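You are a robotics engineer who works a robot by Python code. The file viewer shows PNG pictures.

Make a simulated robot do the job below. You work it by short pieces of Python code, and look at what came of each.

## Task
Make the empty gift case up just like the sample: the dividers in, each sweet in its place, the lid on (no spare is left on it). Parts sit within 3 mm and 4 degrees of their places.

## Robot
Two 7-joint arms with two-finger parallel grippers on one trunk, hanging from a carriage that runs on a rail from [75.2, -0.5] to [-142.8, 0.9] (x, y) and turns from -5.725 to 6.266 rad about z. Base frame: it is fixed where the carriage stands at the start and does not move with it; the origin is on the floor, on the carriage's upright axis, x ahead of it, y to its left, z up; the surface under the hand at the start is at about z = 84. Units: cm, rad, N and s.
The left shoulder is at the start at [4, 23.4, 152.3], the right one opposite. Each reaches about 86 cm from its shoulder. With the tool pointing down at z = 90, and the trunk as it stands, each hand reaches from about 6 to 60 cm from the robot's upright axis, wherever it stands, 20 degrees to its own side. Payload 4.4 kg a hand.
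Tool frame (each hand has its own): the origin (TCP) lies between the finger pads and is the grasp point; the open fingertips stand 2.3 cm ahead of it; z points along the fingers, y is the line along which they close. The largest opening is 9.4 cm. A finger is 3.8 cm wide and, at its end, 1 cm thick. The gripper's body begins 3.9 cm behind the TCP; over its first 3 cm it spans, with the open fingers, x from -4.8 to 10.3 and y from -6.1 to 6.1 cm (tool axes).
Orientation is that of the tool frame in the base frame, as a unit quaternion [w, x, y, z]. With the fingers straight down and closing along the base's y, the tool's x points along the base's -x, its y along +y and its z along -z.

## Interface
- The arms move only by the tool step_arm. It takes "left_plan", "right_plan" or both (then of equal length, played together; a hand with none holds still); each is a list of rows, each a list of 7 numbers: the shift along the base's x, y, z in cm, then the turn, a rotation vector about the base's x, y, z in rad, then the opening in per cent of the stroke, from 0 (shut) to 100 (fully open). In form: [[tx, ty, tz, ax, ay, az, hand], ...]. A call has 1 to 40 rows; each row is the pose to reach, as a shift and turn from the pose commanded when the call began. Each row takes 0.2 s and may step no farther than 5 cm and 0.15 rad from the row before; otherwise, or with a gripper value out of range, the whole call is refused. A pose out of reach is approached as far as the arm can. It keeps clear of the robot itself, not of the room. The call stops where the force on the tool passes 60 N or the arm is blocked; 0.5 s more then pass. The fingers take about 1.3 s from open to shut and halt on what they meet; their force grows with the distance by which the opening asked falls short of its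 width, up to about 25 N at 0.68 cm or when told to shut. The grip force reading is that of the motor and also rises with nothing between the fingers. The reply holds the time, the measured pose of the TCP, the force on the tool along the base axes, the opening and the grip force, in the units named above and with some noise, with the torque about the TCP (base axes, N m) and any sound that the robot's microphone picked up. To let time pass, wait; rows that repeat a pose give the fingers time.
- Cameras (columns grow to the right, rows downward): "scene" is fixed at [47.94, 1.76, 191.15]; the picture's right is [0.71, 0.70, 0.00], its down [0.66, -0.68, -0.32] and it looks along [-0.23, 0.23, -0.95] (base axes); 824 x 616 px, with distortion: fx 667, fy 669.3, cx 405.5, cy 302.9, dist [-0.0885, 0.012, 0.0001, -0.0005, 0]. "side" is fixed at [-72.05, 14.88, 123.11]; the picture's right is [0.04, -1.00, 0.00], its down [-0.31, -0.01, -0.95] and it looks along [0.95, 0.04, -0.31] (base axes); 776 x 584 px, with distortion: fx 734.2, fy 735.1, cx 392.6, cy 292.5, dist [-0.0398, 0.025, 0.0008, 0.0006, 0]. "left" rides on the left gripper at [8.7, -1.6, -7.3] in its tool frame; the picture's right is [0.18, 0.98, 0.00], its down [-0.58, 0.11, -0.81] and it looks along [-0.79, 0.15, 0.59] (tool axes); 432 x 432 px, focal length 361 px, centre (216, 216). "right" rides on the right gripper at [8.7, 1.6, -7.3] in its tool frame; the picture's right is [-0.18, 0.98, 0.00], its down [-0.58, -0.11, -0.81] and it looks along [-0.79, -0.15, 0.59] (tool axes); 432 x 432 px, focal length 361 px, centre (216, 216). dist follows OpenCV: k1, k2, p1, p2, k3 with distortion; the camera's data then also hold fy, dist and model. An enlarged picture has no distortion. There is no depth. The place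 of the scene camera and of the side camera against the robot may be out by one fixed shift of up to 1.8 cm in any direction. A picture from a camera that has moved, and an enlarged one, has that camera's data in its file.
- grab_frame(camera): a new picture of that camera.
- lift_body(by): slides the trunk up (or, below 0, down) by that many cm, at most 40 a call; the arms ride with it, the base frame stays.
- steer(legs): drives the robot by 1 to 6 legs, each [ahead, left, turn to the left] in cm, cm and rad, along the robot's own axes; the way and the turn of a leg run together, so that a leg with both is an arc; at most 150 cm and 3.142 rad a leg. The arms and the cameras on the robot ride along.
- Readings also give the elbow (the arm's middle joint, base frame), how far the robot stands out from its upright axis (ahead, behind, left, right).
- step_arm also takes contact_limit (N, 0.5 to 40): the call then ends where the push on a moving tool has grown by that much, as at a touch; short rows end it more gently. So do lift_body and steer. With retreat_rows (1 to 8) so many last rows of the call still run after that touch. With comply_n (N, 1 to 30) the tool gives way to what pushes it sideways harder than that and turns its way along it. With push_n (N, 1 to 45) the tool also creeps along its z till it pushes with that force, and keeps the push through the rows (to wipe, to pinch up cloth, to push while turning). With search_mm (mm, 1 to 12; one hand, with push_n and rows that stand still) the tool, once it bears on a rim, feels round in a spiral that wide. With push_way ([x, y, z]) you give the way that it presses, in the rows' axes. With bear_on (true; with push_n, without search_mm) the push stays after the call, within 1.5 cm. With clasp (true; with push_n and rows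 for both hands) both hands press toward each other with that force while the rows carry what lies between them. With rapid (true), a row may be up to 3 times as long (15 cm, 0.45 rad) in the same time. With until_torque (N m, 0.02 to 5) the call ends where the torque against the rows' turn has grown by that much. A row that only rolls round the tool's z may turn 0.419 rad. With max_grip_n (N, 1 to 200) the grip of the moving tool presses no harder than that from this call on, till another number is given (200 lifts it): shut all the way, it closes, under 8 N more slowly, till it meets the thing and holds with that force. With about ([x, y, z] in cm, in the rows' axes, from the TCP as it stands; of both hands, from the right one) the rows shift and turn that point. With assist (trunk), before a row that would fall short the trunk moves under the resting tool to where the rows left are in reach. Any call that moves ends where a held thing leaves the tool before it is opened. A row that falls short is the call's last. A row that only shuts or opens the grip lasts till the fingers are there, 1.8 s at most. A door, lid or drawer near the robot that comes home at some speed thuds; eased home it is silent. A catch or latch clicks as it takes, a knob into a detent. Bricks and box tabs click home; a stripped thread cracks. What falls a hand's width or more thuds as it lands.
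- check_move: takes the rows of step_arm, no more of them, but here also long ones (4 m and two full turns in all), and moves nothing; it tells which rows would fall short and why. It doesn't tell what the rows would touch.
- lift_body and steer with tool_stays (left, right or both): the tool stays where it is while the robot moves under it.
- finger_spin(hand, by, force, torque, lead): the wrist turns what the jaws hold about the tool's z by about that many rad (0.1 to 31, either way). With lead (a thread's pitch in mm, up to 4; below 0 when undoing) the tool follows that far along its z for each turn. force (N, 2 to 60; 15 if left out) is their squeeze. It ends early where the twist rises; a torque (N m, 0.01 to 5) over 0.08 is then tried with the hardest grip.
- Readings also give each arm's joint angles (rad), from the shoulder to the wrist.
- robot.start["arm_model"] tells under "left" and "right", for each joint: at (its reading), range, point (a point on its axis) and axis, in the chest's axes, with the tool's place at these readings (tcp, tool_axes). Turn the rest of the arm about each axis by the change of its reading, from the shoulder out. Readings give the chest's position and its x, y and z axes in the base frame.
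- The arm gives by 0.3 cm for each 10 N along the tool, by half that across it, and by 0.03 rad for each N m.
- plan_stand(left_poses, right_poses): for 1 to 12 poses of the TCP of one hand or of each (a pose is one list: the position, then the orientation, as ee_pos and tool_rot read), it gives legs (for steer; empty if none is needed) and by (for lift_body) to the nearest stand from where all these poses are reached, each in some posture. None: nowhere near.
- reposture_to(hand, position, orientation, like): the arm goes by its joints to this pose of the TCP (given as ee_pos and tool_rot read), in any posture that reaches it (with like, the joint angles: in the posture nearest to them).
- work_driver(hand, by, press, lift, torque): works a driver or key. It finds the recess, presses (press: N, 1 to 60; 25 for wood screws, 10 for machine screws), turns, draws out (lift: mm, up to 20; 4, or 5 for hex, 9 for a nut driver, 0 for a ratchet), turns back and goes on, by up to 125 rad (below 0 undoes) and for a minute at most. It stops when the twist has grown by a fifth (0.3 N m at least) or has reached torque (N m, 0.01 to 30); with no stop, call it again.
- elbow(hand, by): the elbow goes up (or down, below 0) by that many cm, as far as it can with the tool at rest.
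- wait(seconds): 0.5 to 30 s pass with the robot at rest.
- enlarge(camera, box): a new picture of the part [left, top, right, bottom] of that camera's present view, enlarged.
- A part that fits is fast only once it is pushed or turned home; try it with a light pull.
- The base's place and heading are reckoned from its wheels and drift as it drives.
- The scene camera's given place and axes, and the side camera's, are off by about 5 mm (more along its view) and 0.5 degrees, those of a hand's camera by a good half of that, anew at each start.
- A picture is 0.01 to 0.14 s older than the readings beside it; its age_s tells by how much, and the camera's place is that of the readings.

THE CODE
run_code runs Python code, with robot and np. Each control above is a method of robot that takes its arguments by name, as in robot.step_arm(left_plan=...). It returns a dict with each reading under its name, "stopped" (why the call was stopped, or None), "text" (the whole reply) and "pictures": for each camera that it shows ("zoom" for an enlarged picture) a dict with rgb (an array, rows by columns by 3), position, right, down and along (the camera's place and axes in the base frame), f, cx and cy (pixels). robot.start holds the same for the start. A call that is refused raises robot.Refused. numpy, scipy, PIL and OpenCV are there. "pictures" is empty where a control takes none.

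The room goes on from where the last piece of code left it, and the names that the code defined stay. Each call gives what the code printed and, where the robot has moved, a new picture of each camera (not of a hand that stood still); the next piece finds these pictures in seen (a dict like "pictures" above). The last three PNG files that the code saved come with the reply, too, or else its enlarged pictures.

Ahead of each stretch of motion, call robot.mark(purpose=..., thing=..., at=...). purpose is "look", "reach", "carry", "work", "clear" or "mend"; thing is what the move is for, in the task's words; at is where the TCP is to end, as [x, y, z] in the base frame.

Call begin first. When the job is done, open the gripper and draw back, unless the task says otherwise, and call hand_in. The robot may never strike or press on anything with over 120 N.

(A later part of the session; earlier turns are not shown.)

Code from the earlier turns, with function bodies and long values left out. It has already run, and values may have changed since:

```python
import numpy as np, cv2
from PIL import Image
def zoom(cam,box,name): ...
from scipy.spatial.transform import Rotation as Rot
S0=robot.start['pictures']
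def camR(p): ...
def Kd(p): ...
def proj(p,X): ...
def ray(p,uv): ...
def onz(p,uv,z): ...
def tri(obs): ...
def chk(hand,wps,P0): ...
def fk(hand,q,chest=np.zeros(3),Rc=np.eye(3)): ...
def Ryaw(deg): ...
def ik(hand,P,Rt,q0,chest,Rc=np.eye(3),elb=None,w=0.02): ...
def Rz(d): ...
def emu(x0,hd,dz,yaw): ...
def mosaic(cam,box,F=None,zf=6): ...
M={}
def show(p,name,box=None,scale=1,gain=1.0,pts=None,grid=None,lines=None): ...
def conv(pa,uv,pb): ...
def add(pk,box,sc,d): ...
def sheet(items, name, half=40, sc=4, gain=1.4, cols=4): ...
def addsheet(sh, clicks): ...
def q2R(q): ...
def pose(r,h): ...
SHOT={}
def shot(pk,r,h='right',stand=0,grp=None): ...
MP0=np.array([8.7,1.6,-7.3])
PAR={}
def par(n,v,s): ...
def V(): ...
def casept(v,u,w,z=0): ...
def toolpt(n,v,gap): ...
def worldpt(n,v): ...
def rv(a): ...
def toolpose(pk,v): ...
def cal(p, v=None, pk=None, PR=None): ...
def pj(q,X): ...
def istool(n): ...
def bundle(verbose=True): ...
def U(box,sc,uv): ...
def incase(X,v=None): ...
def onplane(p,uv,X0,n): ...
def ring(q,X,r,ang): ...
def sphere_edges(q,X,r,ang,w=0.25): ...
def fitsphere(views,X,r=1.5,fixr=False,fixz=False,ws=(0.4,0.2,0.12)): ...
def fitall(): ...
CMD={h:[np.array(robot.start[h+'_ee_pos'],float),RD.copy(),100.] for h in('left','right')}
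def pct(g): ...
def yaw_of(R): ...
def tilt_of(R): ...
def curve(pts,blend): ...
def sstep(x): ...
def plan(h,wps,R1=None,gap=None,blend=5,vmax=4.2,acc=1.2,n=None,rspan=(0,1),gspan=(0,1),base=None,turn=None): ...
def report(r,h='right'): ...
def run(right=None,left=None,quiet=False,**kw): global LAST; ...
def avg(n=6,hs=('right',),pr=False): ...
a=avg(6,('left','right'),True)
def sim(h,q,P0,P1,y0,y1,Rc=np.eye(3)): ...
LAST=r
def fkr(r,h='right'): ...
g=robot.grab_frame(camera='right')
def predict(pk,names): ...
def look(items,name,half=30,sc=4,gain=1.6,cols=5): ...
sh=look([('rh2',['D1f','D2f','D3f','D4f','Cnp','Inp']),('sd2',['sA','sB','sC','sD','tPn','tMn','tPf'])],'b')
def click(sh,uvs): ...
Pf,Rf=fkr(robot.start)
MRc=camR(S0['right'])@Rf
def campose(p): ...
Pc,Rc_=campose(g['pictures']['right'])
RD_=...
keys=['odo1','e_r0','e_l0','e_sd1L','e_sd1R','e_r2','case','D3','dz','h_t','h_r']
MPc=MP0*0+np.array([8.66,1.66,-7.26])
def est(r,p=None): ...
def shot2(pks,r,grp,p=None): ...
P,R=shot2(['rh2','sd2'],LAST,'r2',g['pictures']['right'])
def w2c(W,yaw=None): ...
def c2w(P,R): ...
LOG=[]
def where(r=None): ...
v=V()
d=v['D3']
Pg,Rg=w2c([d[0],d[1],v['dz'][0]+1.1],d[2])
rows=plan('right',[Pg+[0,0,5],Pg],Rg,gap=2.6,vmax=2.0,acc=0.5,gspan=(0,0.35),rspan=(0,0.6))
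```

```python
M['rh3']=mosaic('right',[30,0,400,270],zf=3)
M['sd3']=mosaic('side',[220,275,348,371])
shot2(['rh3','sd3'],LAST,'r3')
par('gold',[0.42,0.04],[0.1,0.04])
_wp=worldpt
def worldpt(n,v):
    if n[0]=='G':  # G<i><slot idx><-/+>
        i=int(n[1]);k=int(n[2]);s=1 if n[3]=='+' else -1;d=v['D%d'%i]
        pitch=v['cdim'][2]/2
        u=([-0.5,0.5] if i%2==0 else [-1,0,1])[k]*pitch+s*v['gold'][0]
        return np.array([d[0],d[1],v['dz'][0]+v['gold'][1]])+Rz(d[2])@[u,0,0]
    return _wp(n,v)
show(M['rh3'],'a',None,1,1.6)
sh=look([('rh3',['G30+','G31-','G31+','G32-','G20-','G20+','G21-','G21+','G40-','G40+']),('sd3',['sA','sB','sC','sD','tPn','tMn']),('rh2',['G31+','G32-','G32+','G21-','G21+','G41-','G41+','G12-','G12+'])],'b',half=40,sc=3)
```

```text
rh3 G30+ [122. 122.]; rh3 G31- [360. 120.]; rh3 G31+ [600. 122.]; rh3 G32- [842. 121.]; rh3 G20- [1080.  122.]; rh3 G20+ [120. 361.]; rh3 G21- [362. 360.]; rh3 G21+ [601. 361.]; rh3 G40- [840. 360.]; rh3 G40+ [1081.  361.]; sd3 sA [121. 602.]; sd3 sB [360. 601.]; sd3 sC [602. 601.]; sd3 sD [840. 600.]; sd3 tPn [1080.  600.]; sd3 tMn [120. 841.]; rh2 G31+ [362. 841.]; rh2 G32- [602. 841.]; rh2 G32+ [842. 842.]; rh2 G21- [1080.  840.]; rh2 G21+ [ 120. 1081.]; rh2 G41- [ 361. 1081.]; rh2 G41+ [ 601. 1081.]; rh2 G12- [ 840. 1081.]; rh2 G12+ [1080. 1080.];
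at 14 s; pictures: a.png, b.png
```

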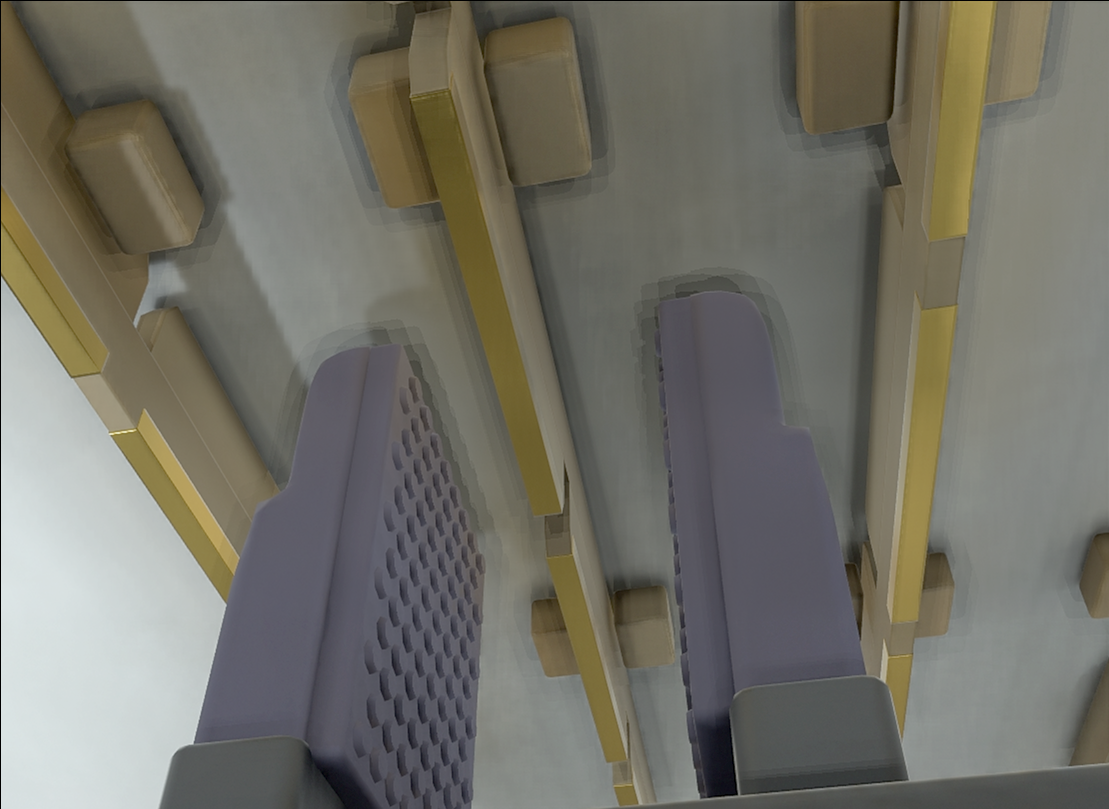

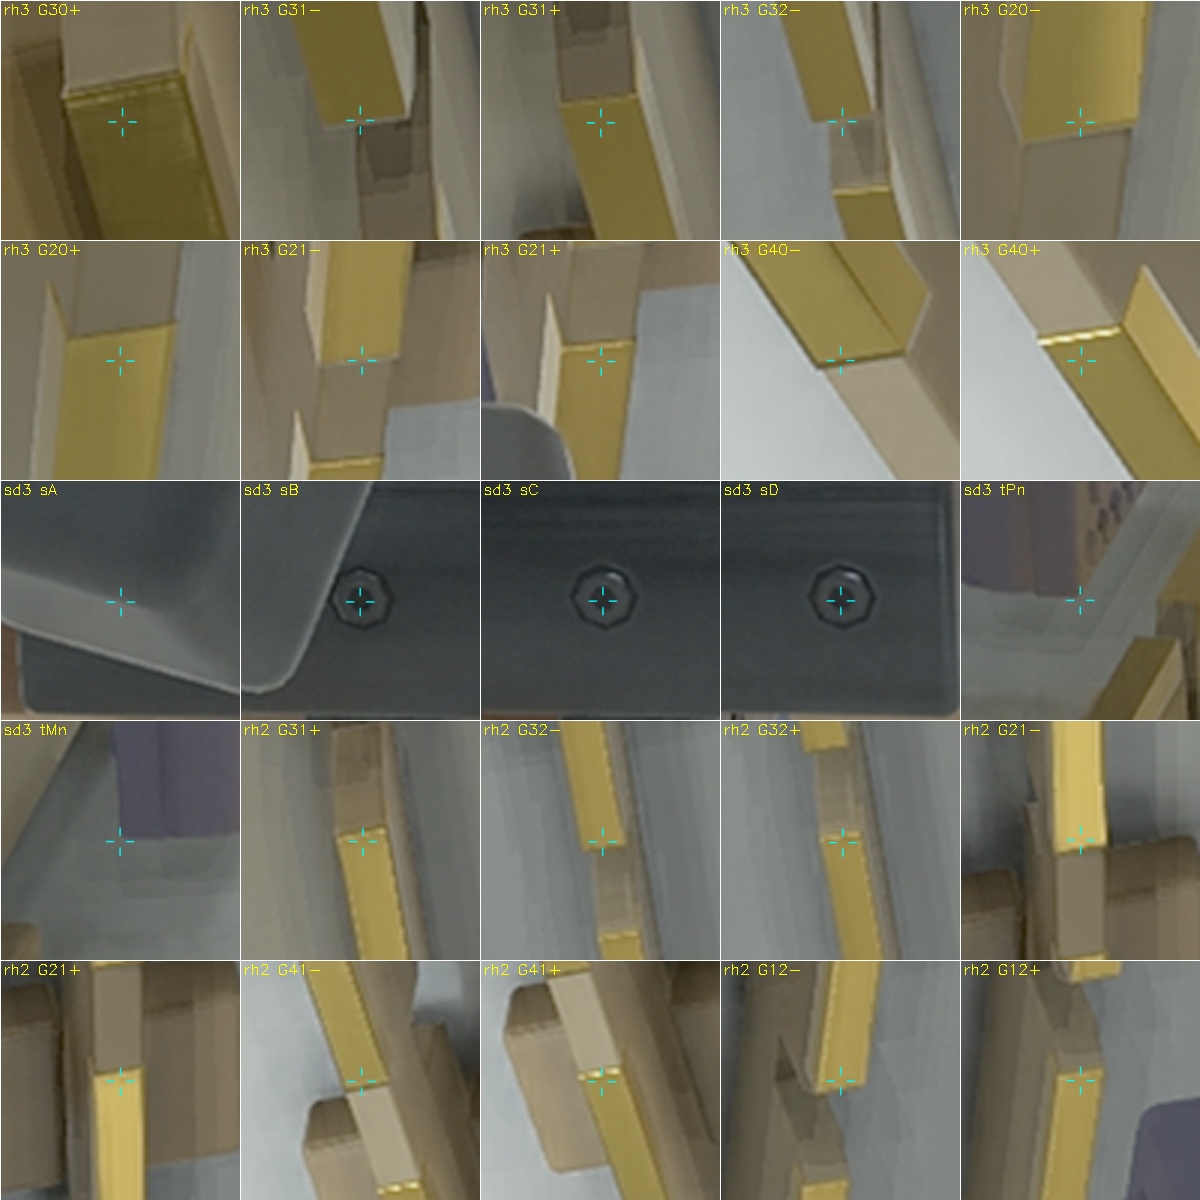

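```python
click(sh,[(123,84),(365,123),(598,98),(843,117),(1077,133),(121,332),(359,359),(597,343),(861,360),(1080,335),(361,598),(604,597),(843,597),(1077,596),(122,839),(360,833),(603,847),(840,837),(1080,850),(118,1072),(367,1087),(599,1073),(839,1088),(1079,1071)])
add('rh3',[0,0],1,{'tMn':(402,344),'tPn':(661,298)})
keys=['odo1','e_r2','e_r3','case','cdim','D3','dz','dlen','gold','h_t','h_r','tip']
bundle(keys)
v=V();Pt,Rt=toolpose('rh3',v)
print('tool',Pt,yaw_of(Rt),tilt_of(Rt))
for n in('D3n','D3f'): print(n,'in tool',Rt.T@(worldpt(n,v)-Pt))
```

```text
rms mm 0.1367289156913114 worst [('sd0R', 'tMf', array([0.1, 0.7])), ('sd0R', 'tMn', array([-0.4, -0.4])), ('rh3', 'tPn', array([-0.3,  0.5])), ('sd1L', 'tPn', array([-0.4,  0.3])), ('sc1', 'Cnm', array([ 0.1, -0.4])), ('sc0', 'Inm', array([-0.4,  0.1]))]
h_t [0.0764 0.0701 0.0027] +- [0.0433 0.0228 0.0497]
h_r [0.0002 0.0095 0.0039] +- [0.0013 0.0018 0.0028]
tip [1.8477 0.0848 2.2995] +- [0.0326 0.0159 0.0393]
case [54.5754 13.3535 -8.7755 88.7083] +- [0.0956 0.0413 0.1108 0.0557]
cdim [11.9614  9.2544 10.7769  8.0661  3.8196] +- [0.0212 0.0151 0.0189 0.0133 0.0289]
dz [86.9818] +- [0.0529]
dlen [ 8.4929 11.1982] +- [0.0153 0.0198]
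D3 [18.5209 33.7399 -1.1637] +- [0.1043 0.0511 0.1254]
odo1 [ 0.0221 -0.0055 -0.0009] +- [0.1344 0.0837 0.0029]
e_r2 [-0.0101  0.0046 -0.0235  0.0005  0.0003 -0.0002] +- [0.0366 0.0326 0.0253 0.0009 0.001  0.0009]
gold [0.3605 0.0202] +- [0.0069 0.0189]
e_r3 [ 0.0065 -0.003   0.0132  0.0001 -0.      0.0002] +- [0.0336 0.0318 0.0284 0.0009 0.001  0.0009]
tool [18.444 33.824 88.029] -1.038776099039523 [0.136 0.079]
D3n in tool [11.122 -0.06   1.021]
D3f in tool [-11.274  -0.109   1.074]
at 14 s; pictures: none, as the robot has not moved
```

```python
def hold(gap=None,n=1,d=(0,0,0),dyaw=0):
    g=CMD['right'][2] if gap is None else pct(gap)
    return [[float(d[0]),float(d[1]),float(d[2]),0.,0.,float(np.radians(dyaw)),g] for _ in range(n)]
robot.mark(purpose='reach',thing='long divider',at=[18.5,33.74,88.03])
r=run(hold(1.5,1,(0,-0.085,0),-0.1)+hold(0,2,(0,-0.085,0),-0.1));where();
```

```text
right t 14.8 P [18.5  33.62 87.98] yaw -1.38 tilt [0.12 0.11] err [ 0.04 -0.06 -0.12] gap 0.27 grip 24.7 F [0.5, 0.2, 0.1] M [0.01, -0.01, 0.04] elb [35.27, 8.87, 116.93] q [ 0.06  0.38 -0.71  1.45  0.34 -1.26  2.22] stop None
  >> ["right joints allow a turn about the tool's z of: [1.396, -6.283]"]
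world [18.522 33.663 88.076] yaw -1.48 tilt [0.04 0.14] | est-cmd [ 0.01  0.01 -0.02] [ 0.14 -0.03 -0.26] | spread [array([ 0.03, -0.07, -0.1 ]), array([-0.01,  0.11,  0.05]), array([-0.03, -0.05,  0.05])]
at 15 s; pictures: scene, right, side, 210_zoom.png
```

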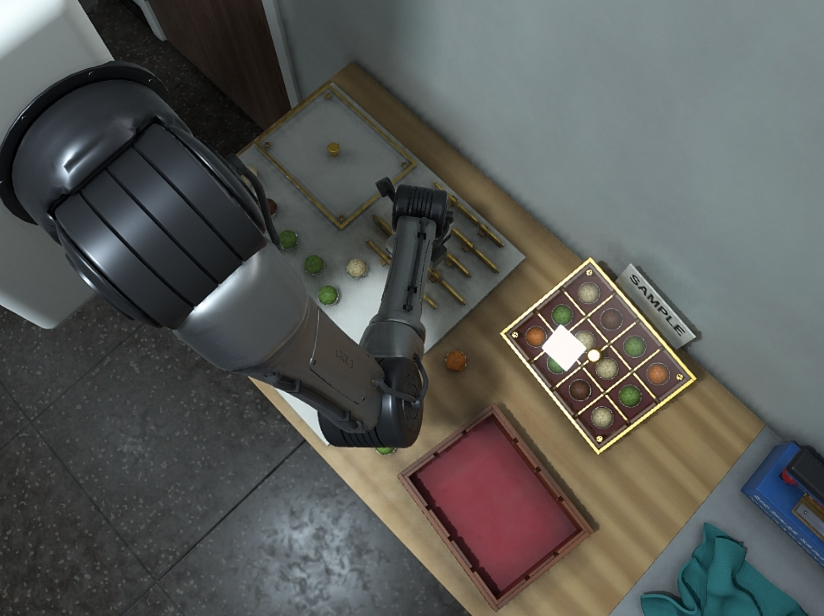

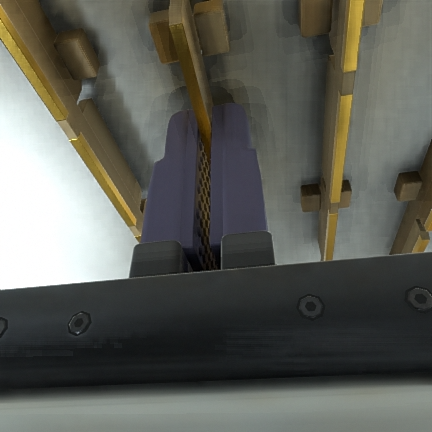

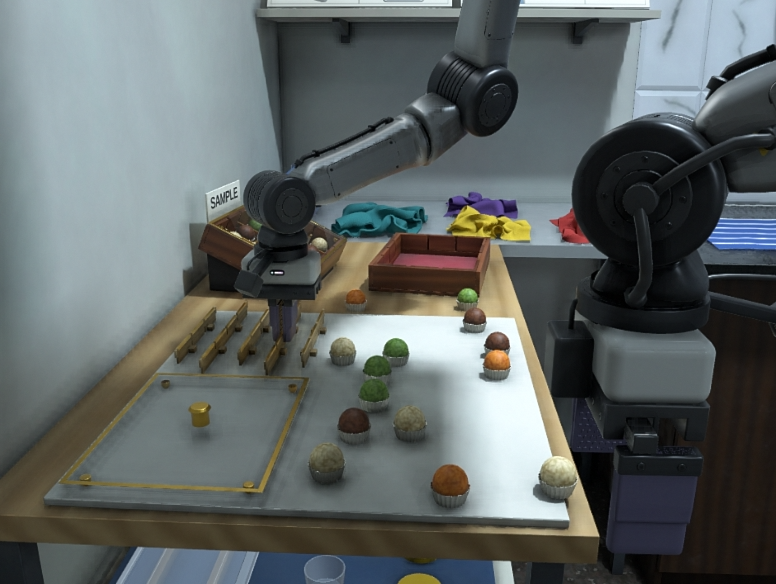

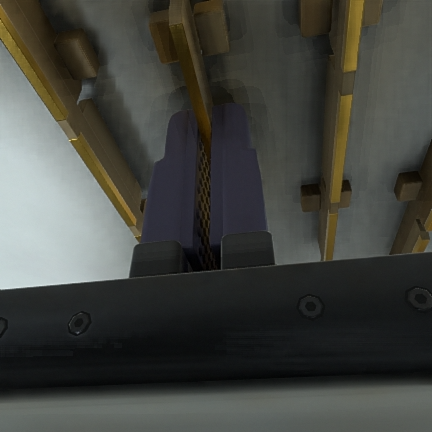

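```python
v=V();cy=v['case'][2]
Ph,Rh=w2c(casept(v,-0.05,2.695,0.6+3.05),cy)
P0=CMD['right'][0]
robot.mark(purpose='carry',thing='long divider',at=Ph.tolist())
rows=plan('right',[[P0[0],P0[1],96.5],[Ph[0],Ph[1],96.5],Ph],Rh,blend=[(5,6),(7,3)],vmax=3.6,acc=0.7,rspan=(0.2,0.85));print(len(rows));print(np.array(rows)[:,:3].round(1).T)
r=run(rows);where();
```

```text
19
[[  0.    0.    0.    0.4   2.3   5.4   8.6  11.7  14.9  18.1  21.3  24.4  27.6  30.8  33.4  35.4  36.4  36.4  36.4]
 [  0.    0.   -0.   -0.2  -1.1  -2.6  -4.1  -5.7  -7.2  -8.7 -10.3 -11.8 -13.3 -14.9 -16.1 -17.1 -17.6 -17.6 -17.6]
 [  0.6   1.8   3.5   5.8   7.8   8.4   8.4   8.4   8.4   8.4   8.4   8.4   8.4   8.4   8.1   7.3   6.    4.8   4.3]]
right t 19.1 P [54.99 15.94 92.29] yaw -8.72 tilt [0.01 0.11] err [ 0.09 -0.14 -0.07] gap 0.24 grip 25.1 F [-1.2, -0.6, -0.1] M [0.0, -0.02, -0.02] elb [55.61, -3.46, 134.72] q [-0.56  1.07 -0.34  1.51  0.96 -0.69  1.89] stop None
  >> ["right joints allow a turn about the tool's z of: [3.665, -6.283]"]
world [55.058 16.005 92.353] yaw -8.71 tilt [-0.01  0.14] | est-cmd [ 0.12 -0.02 -0.01] [0.14 0.01 0.07] | spread [array([-0.03, -0.12, -0.06]), array([-0.01,  0.04, -0.01]), array([0.04, 0.08, 0.07])]
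at 19 s; pictures: scene, right, side, 213_zoom.png
```

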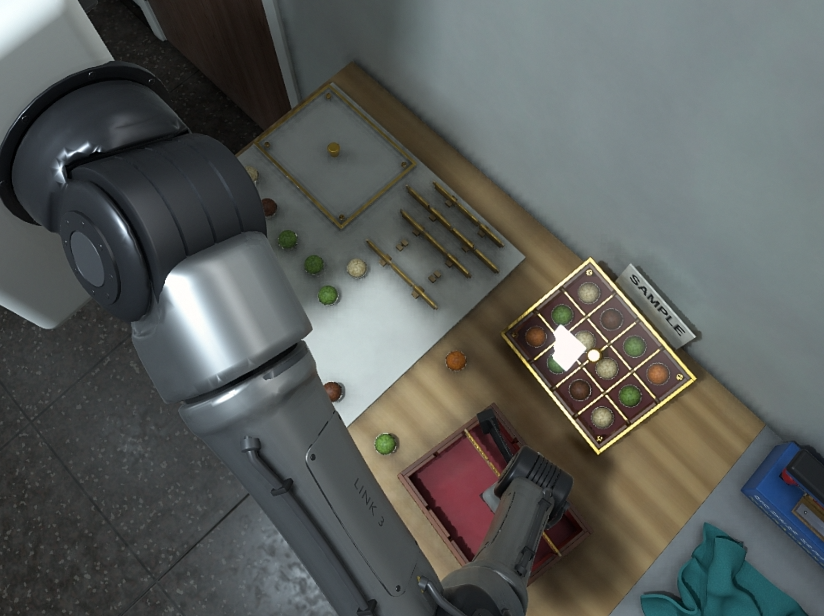

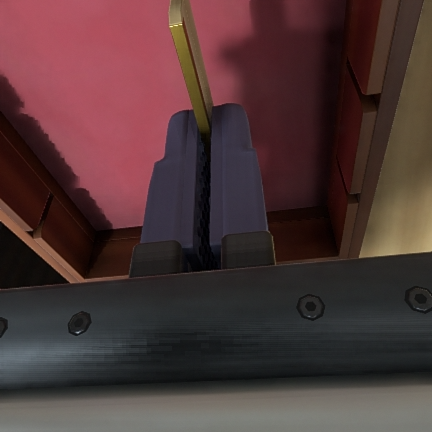

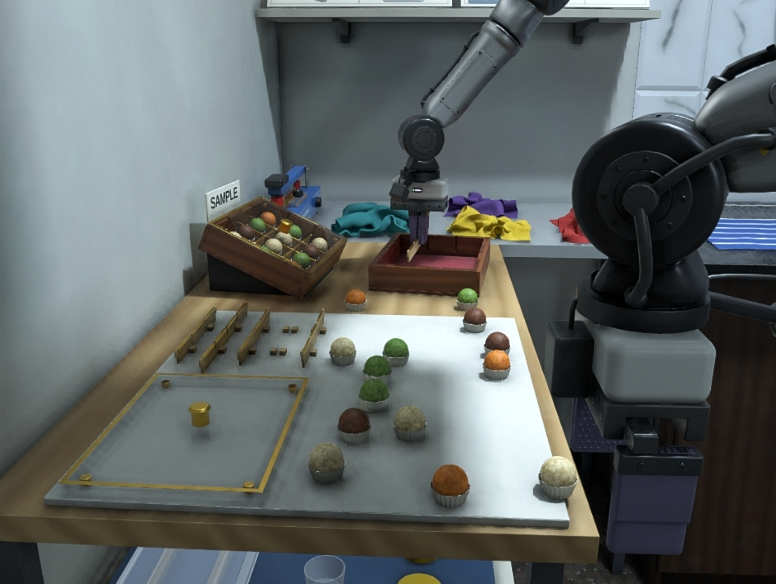

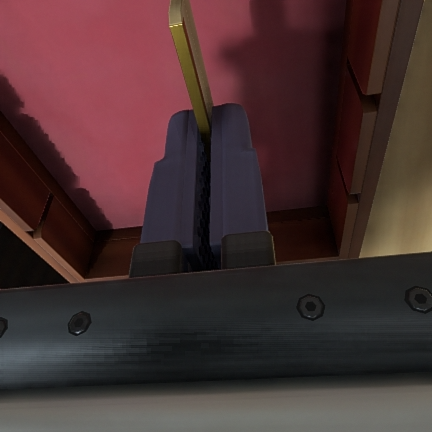

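```python
def tile(cam,X):
    # one 6x tile centred on world point X
    W,H={'scene':(824,616),'side':(776,584)}[cam]
    q=cal(M['sc0' if cam=='scene' else 'sd0']);uv=pj(q,np.array(X,float))
    c=conv(M['sc0' if cam=='scene' else 'sd0'],uv,S0[cam])
    return mosaic(cam,[c[0]-W/12,c[1]-H/12,c[0]+W/12-1,c[1]+H/12-1])
_wp2=worldpt
def worldpt(n,v):
    if n[0]=='K':  # slot mouth corner on liner's inner top edge: K<wall n/f/p/m><idx><-/+>
        d=v['cdim'];pitch=d[2]/2;s=(1 if n[3]=='+' else -1)*v['mouth'][0];k=int(n[2])
        if n[1] in 'nf': return casept(v,d[2]*(1 if n[1]=='f' else -1),(k-0.5)*pitch+s)
        return casept(v,(k-1)*pitch+s,d[3]*(1 if n[1]=='p' else -1))
    return _wp2(n,v)
par('mouth',0.39,0.05)
_tp=toolpt
def toolpt(n,v,gap):
    if n[0]=='H':  # held divider H<i><n/f/N/F/g>
        i=int(n[1]);h=v['held%d'%i];L=v['dlen'][i%2]   # held: x,y,z offset, yaw, pitch
        loc={'n':[L,0,0],'f':[-L,0,0],'N':[L-0.5,0,1.99],'F':[-L+0.5,0,1.99],'g':[v['cdim'][2]/2*(1 if i%2 else .5)-v['gold'][0],0,-v['gold'][1]],'G':[v['cdim'][2]/4+v['gold'][0],0,-v['gold'][1]]}[n[2]]
        return rv([0,h[4],h[3]])@np.array(loc)+h[:3]
    return _tp(n,v,gap)
def istool(n): return n[0] in 'sthH' and n not in PAR
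par('held3',[-0.05,0,1.05,0,0],[0.15,0.015,0.08,0.001,0.005])
v=V()
M['sc4n']=tile('scene',casept(v,-9,2.7,2));M['sc4f']=tile('scene',casept(v,9,2.7,2));M['sd4']=tile('side',casept(v,0,2.7,4.5))
M['rh4']=mosaic('right',[0,0,432,280],zf=3)
shot2(['sc4n','sc4f','sd4','rh4'],LAST,'r4')
sh=look([('sc4n',['H3n','Kn0-','Kn0+']),('sc4f',['H3f']),('sd4',['H3n','H3N','sB','sC','sD']),('rh4',['H3g','Kp1-','Kp1+','Kp2-','Kp2+','Km2-','Km2+','Ifp','Ffp','Ifm','Ffm'])],'b',half=40,sc=3)
show(M['sd4'],'a',None,1.5,1.6);
```

```text
sc4n H3n [121. 121.]; sc4n Kn0- [361. 122.]; sc4n Kn0+ [600. 122.]; sc4f H3f [842. 122.]; sd4 H3n [1081.  122.]; sd4 H3N [121. 360.]; sd4 sB [361. 362.]; sd4 sC [601. 361.]; sd4 sD [842. 360.]; rh4 H3g [1080.  360.]; rh4 Kp1- [121. 600.]; rh4 Kp1+ [360. 600.]; rh4 Kp2- [601. 601.]; rh4 Kp2+ [841. 602.]; rh4 Km2- [1082.  601.]; rh4 Km2+ [121. 841.]; rh4 Ifp [361. 842.]; rh4 Ffp [602. 840.]; rh4 Ifm [840. 841.]; rh4 Ffm [1081.  841.];
at 19 s; pictures: b.png, a.png
```

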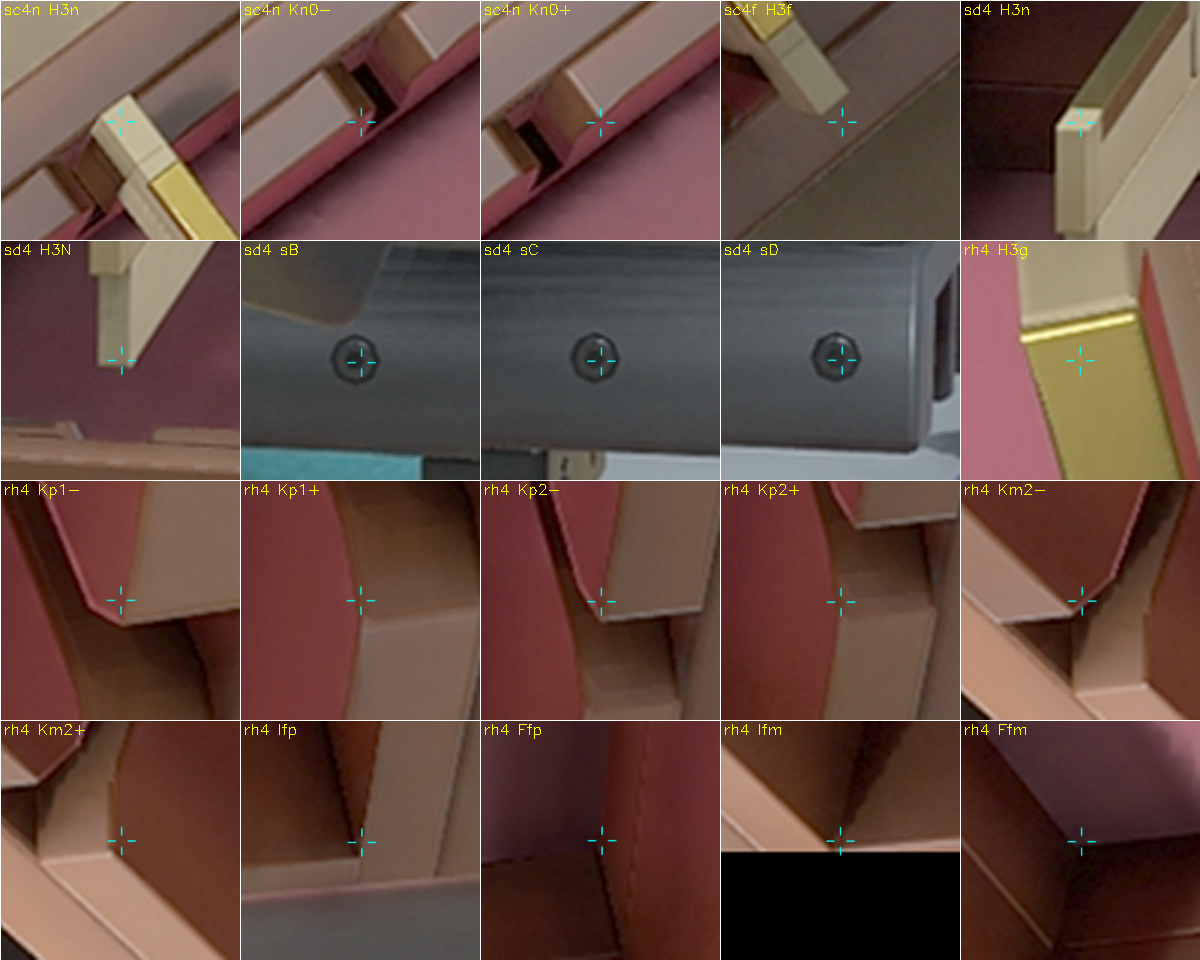

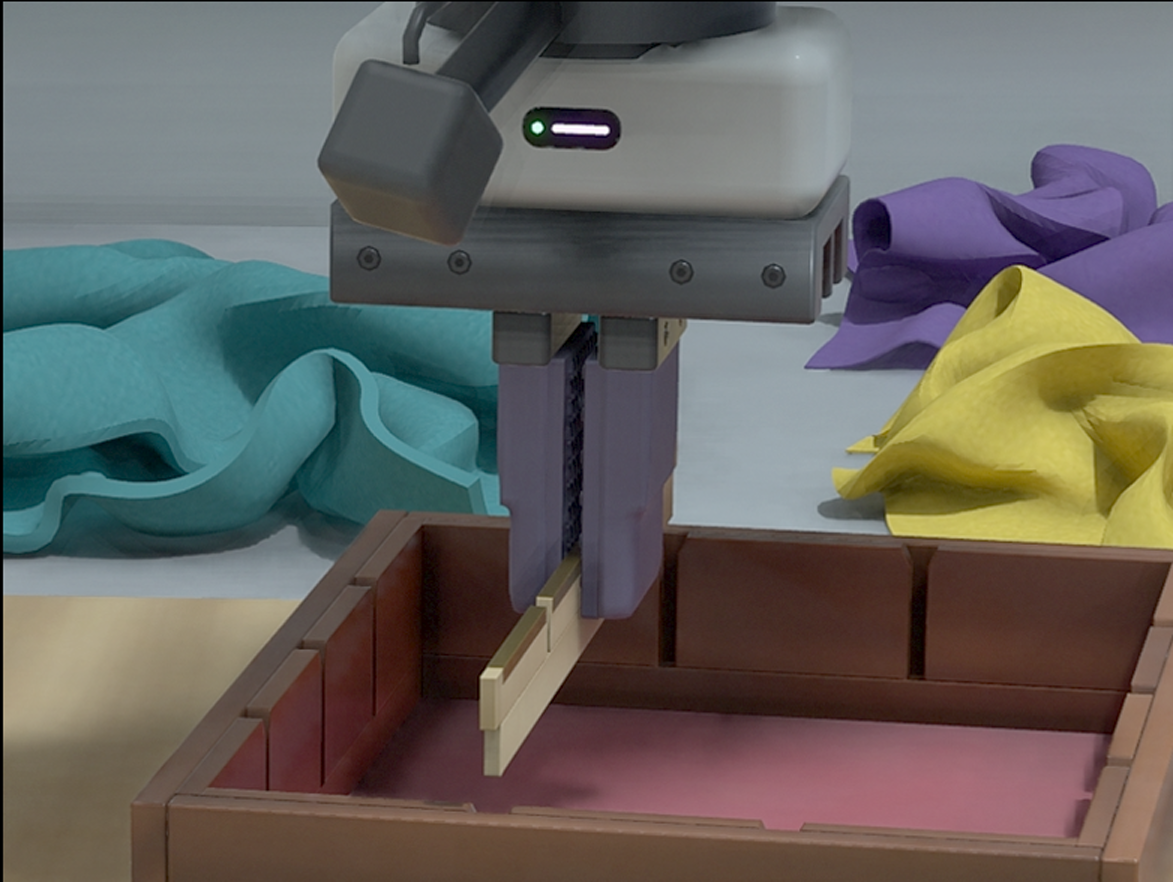

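```python
click(sh,[(112,110),(360,123),(600,122),(835,102),(1074,129),(114,367),(355,359),(595,358),(836,357),(1078,327),(123,626),(361,625),(602,621),(839,621),(1072,615),(111,856),(360,856),(598,851),(837,851),(1078,845)])
keys=['odo1','e_r2','e_r3','e_r4','case','cdim','dlen','held3','mouth','h_t','h_r']
bundle(keys)
def heldincase(pk,i):
    v=V();Pt,Rt=toolpose(pk,v);E=[incase(Pt+Rt@toolpt('H%d%s'%(i,e),v,0)) for e in 'nf']
    print('ends in case',E[0],E[1],'mid',(E[0]+E[1])/2,'tcp',incase(Pt));return E
E=heldincase('rh4',3)
```

```text
rms mm 0.14720147226398586 worst [('sd0R', 'tMf', array([0. , 0.8])), ('sd0R', 'tMn', array([-0.5, -0.4])), ('rh3', 'tPn', array([-0.3,  0.5])), ('sc0', 'Inm', array([-0.5,  0.1])), ('sc1', 'Cnm', array([ 0.1, -0.4])), ('sd4', 'sB', array([0.1, 0.4]))]
h_t [0.0554 0.0651 0.011 ] +- [0.0401 0.0169 0.0453]
h_r [0.0002 0.01   0.0039] +- [0.001  0.0014 0.0014]
case [54.5802 13.3491 -8.7769 88.7236] +- [0.0808 0.0386 0.0979 0.0479]
cdim [11.9739  9.2622 10.7892  8.0816  3.8547] +- [0.0174 0.0125 0.0148 0.011  0.0205]
dlen [ 8.4965 11.2031] +- [0.0127 0.0149]
odo1 [-0.0127 -0.0105 -0.0001] +- [0.0777 0.0789 0.0018]
e_r2 [ 0.0045 -0.0003 -0.0185  0.0007 -0.0002 -0.0004] +- [0.0344 0.0298 0.0242 0.0008 0.0009 0.0009]
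e_r3 [ 0.02   -0.0045  0.0137  0.0003 -0.0002  0.0002] +- [0.0315 0.0296 0.0257 0.0009 0.001  0.0009]
mouth [0.3934] +- [0.0111]
held3 [-0.0055  0.005   1.0708 -0.     -0.0014] +- [0.0432 0.0114 0.052  0.0009 0.0039]
e_r4 [-0.0232  0.0047 -0.0056 -0.0005  0.001   0.0003] +- [0.0363 0.0349 0.0251 0.0008 0.001  0.0008]
ends in case [-11.211   2.713   2.554] [11.195  2.766  2.552] mid [-0.008  2.739  2.553] tcp [-0.011  2.732  3.624]
at 19 s; pictures: none, as the robot has not moved
```

```python
def descend(dxy,dz,dyaw=0,first=0.5,slow=0.6):
    # sideways correction within the first bit of the descent, slower over the last bit
    zs=list(np.linspace(0,dz-slow,int(np.ceil((dz-slow)/0.5))+1)[1:])+list(np.linspace(dz-slow,dz,4)[1:])
    g=CMD['right'][2]
    return [[float(dxy[0]*min(1,z/first)),float(dxy[1]*min(1,z/first)),float(-z),0.,0.,float(np.radians(dyaw)*min(1,z/first)),g] for z in zs]
v=V();dxy=Rz(v['case'][2])@[0,-0.04,0]
robot.mark(purpose='carry',thing='long divider',at=(CMD['right'][0]+dxy-[0,0,4.4]).tolist())
r=run(descend(dxy,4.5,-0.1),contact_limit=4);W,Rw=where();print(incase(W))
```

```text
right t 22.0 P [54.78 16.03 88.  ] yaw -8.72 tilt [0.01 0.11] err [-0.11 -0.01  0.14] gap 0.24 grip 24.6 F [-0.1, 0.8, 1.1] M [-0.05, -0.06, 0.01] elb [53.41, -3.1, 130.39] q [-0.44  0.96 -0.4   1.35  0.97 -0.67  1.78] stop stopped in row 11 (right hand): the force on the tool changed by as much as was asked; the commanded pose now lies on the row's line, as far along as the tool got
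  >> ["right joints allow a turn about the tool's z of: [3.491, -6.283]", "stopped in row 11 (right hand): the force on the tool changed by as much as was asked; the commanded pose now lies on the row's line, as far along as the tool got"]
world [54.826 15.996 87.971] yaw -8.68 tilt [-0.01  0.11] | est-cmd [ 0.06 -0.02 -0.03] [-0.01  0.02  0.04] | spread [array([-0.06,  0.02,  0.03]), array([-0.03, -0.02, -0.02]), array([ 0.09,  0.  , -0.01])]
[-0.161  2.654 -0.752]
at 22 s; pictures: scene, right, side, 232_zoom.png
```

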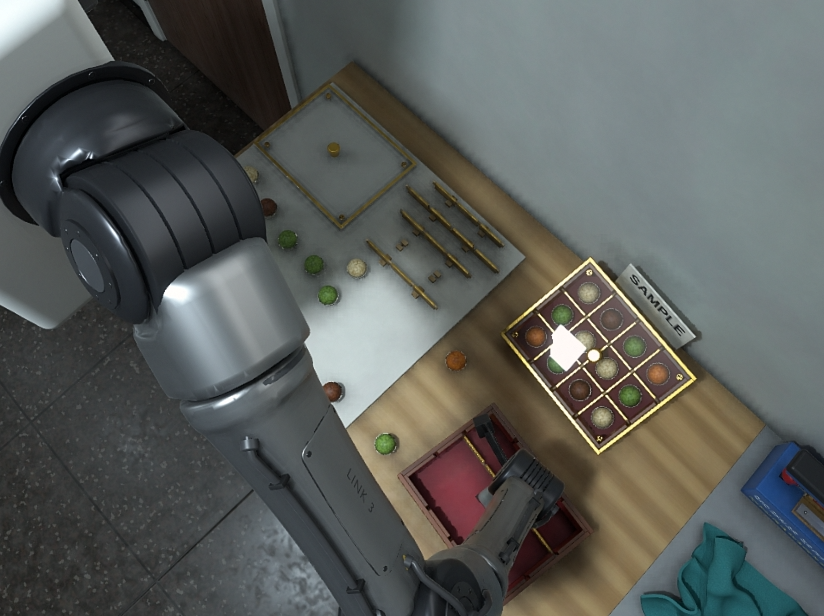

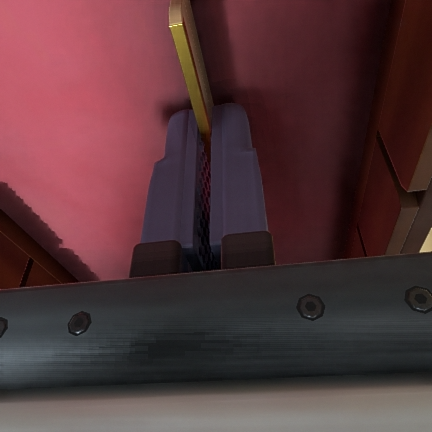

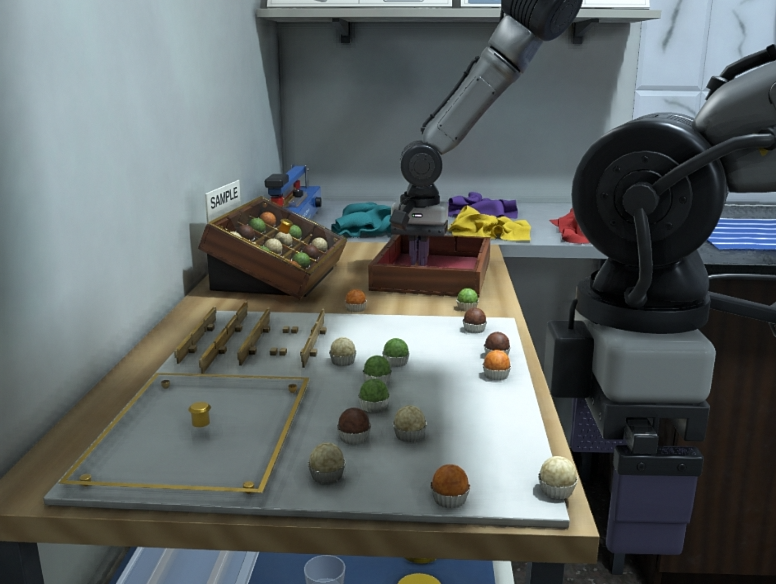

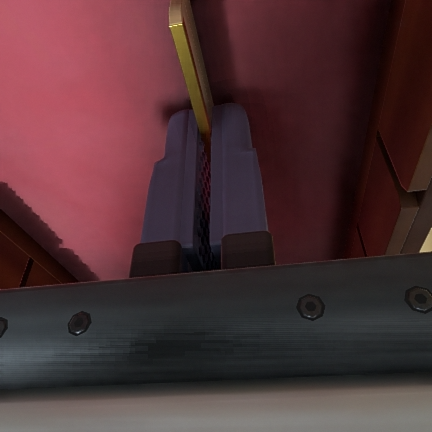

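```python
CMD['right'][0]=np.array([54.89,16.04,87.96]);CMD['right'][1]=Rz(-0.1)@Rh
def run(right=None,left=None,quiet=False,**kw):
    global LAST
    a={}
    if right is not None: a['right_plan']=right
    if left is not None: a['left_plan']=left
    r=robot.step_arm(**a,**kw);LAST=r
    for h,rows in(('right',right),('left',left)):
        if rows is None: continue
        P0,R0_,g0=CMD[h];e=np.array(rows[-1])
        if r['stopped']:
            Pm=(pose(r,h)[0]+fkr(r,h)[0])/2-P0
            A=np.vstack([np.r_[np.zeros(6),g0],rows]);A=np.vstack([np.linspace(A[i],A[i+1],30) for i in range(len(A)-1)])
            e=A[np.linalg.norm(A[:,:3]-Pm,axis=1).argmin()]
        CMD[h]=[P0+e[:3],rv(e[3:6])@R0_,float(e[6])]
        if not quiet or r['stopped']: report(r,h)
    return r
def report(r,h='right'):
    P,R=pose(r,h)
    print('t',r.get('t'),'P',P,'yaw %.2f'%yaw_of(R),'gap',r[h+'_finger_gap'],'grip',r[h+'_gripper_force'],'F',r[h+'_wrist_force'],'M',r[h+'_moment'],'elb',r[h+'_elbow'],'q',np.round(r[h+'_joint angles'],2))
    ex=[l for l in r['text'].split('\n') if not l.startswith(('t:','left_','right_','trunk travel','robot x','stands out','chest','right joints allow','left joints allow'))]
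    if ex: print('  >>',ex)
def est(r,p=None):
    Ps=[pose(r,'right'),fkr(r)]
    if p is None: p=robot.grab_frame(camera='right')['pictures']['right']
    Ps.append(campose(p))
    return np.mean([a for a,b in Ps],0),Rot.from_matrix([b for a,b in Ps]).mean().as_matrix(),Ps
def release_and_reach(i,zt=94.5):
    v=V();d=v['D%d'%i];Pg,Rg=w2c([d[0],d[1],v['dz'][0]+1.1],d[2]);P0=CMD['right'][0]
    robot.mark(purpose='clear',thing='divider',at=[float(P0[0]),float(P0[1]),float(P0[2])])
    r=run(hold(2.6),quiet=True)
    robot.mark(purpose='reach',thing='long divider' if i%2 else 'short divider',at=Pg.tolist())
    rows=plan('right',[[P0[0],P0[1],zt+1],[Pg[0],Pg[1],zt],Pg],Rg,blend=[(4,6),(6,3)],vmax=4.0,acc=0.8,rspan=(0.14,0.85));print(len(rows))
    r=run(rows);return where()
release_and_reach(1);
```

```text
18
t 27.0 P [18.59 41.64 87.84] yaw -1.26 gap 2.64 grip 0.2 F [-0.6, -0.1, -0.5] M [-0.01, 0.03, -0.02] elb [32.34, 15.5, 117.69] q [ 0.26  0.3  -0.72  1.2   0.42 -1.23  2.12]
world [18.539 41.714 87.966] yaw -1.20 tilt [ 0.03 -0.14] | est-cmd [-0.12 -0.   -0.11] [-0.14 -0.03 -0.01] | spread [array([ 0.04, -0.09, -0.13]), array([-0.04,  0.08,  0.05]), array([-0.  ,  0.01,  0.08])]
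at 27 s; pictures: scene, right, side
```

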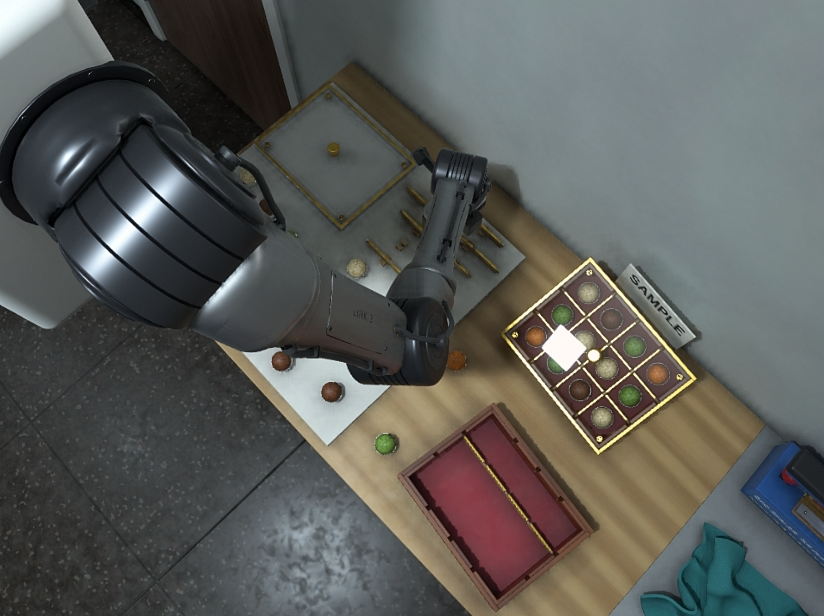

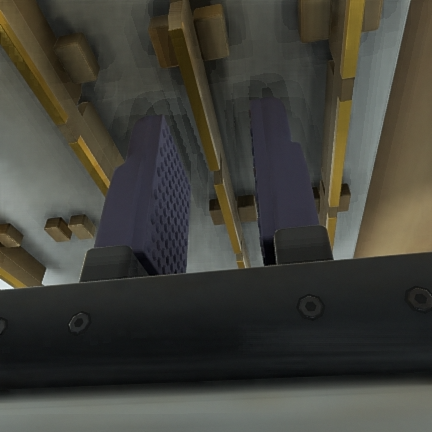

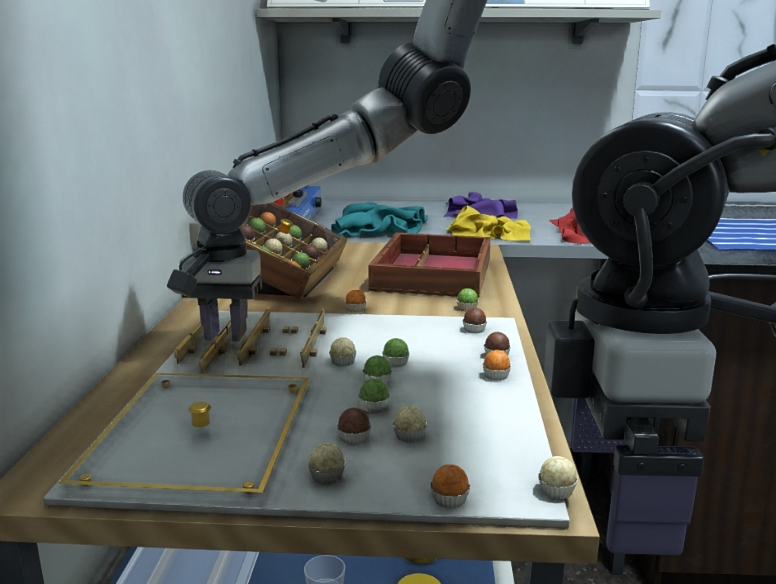

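```python
M['rh5']=mosaic('right',[130,0,400,270],zf=3);shot2(['rh5'],LAST,'r5')
sh=look([('rh5',['G10+','G11-','G11+','G12-','G00-','G00+','G01-','G01+'])],'b',half=40,sc=3)
M['sd5']=tile('side',casept(V(),0,0,-1));M['sc5']=mosaic('scene',[400,400,600,610],zf=4)
def divlines(i_long,k):
    v=V();p=v['cdim'][2]/2;z=-v['cdim'][4]+2.0
    if i_long: return [casept(v,s*v['dlen'][1],(k-0.5)*p,z) for s in(-1,1)]
    return [casept(v,(k-1)*p,s*v['dlen'][0],z) for s in(-1,1)]
def overlay(pk,name,segs,scale,gain=1.6,box=None):
    q=cal(M[pk],V(),pk);L=[]
    for a,b in segs:
        for t in np.arange(0,1,0.1): L.append((pj(q,a+(b-a)*t),pj(q,a+(b-a)*(t+0.04))))
    show(M[pk],name,box,scale,gain,lines=L)
overlay('sd5','a',[divlines(1,1)],1.5);overlay('sc5','c',[divlines(1,1)],0.8)
```

```text
rh5 G10+ [121. 120.]; rh5 G11- [362. 121.]; rh5 G11+ [601. 121.]; rh5 G12- [840. 122.]; rh5 G00- [1082.  120.]; rh5 G00+ [121. 360.]; rh5 G01- [360. 362.]; rh5 G01+ [600. 362.];
at 27 s; pictures: b.png, a.png, c.png
```

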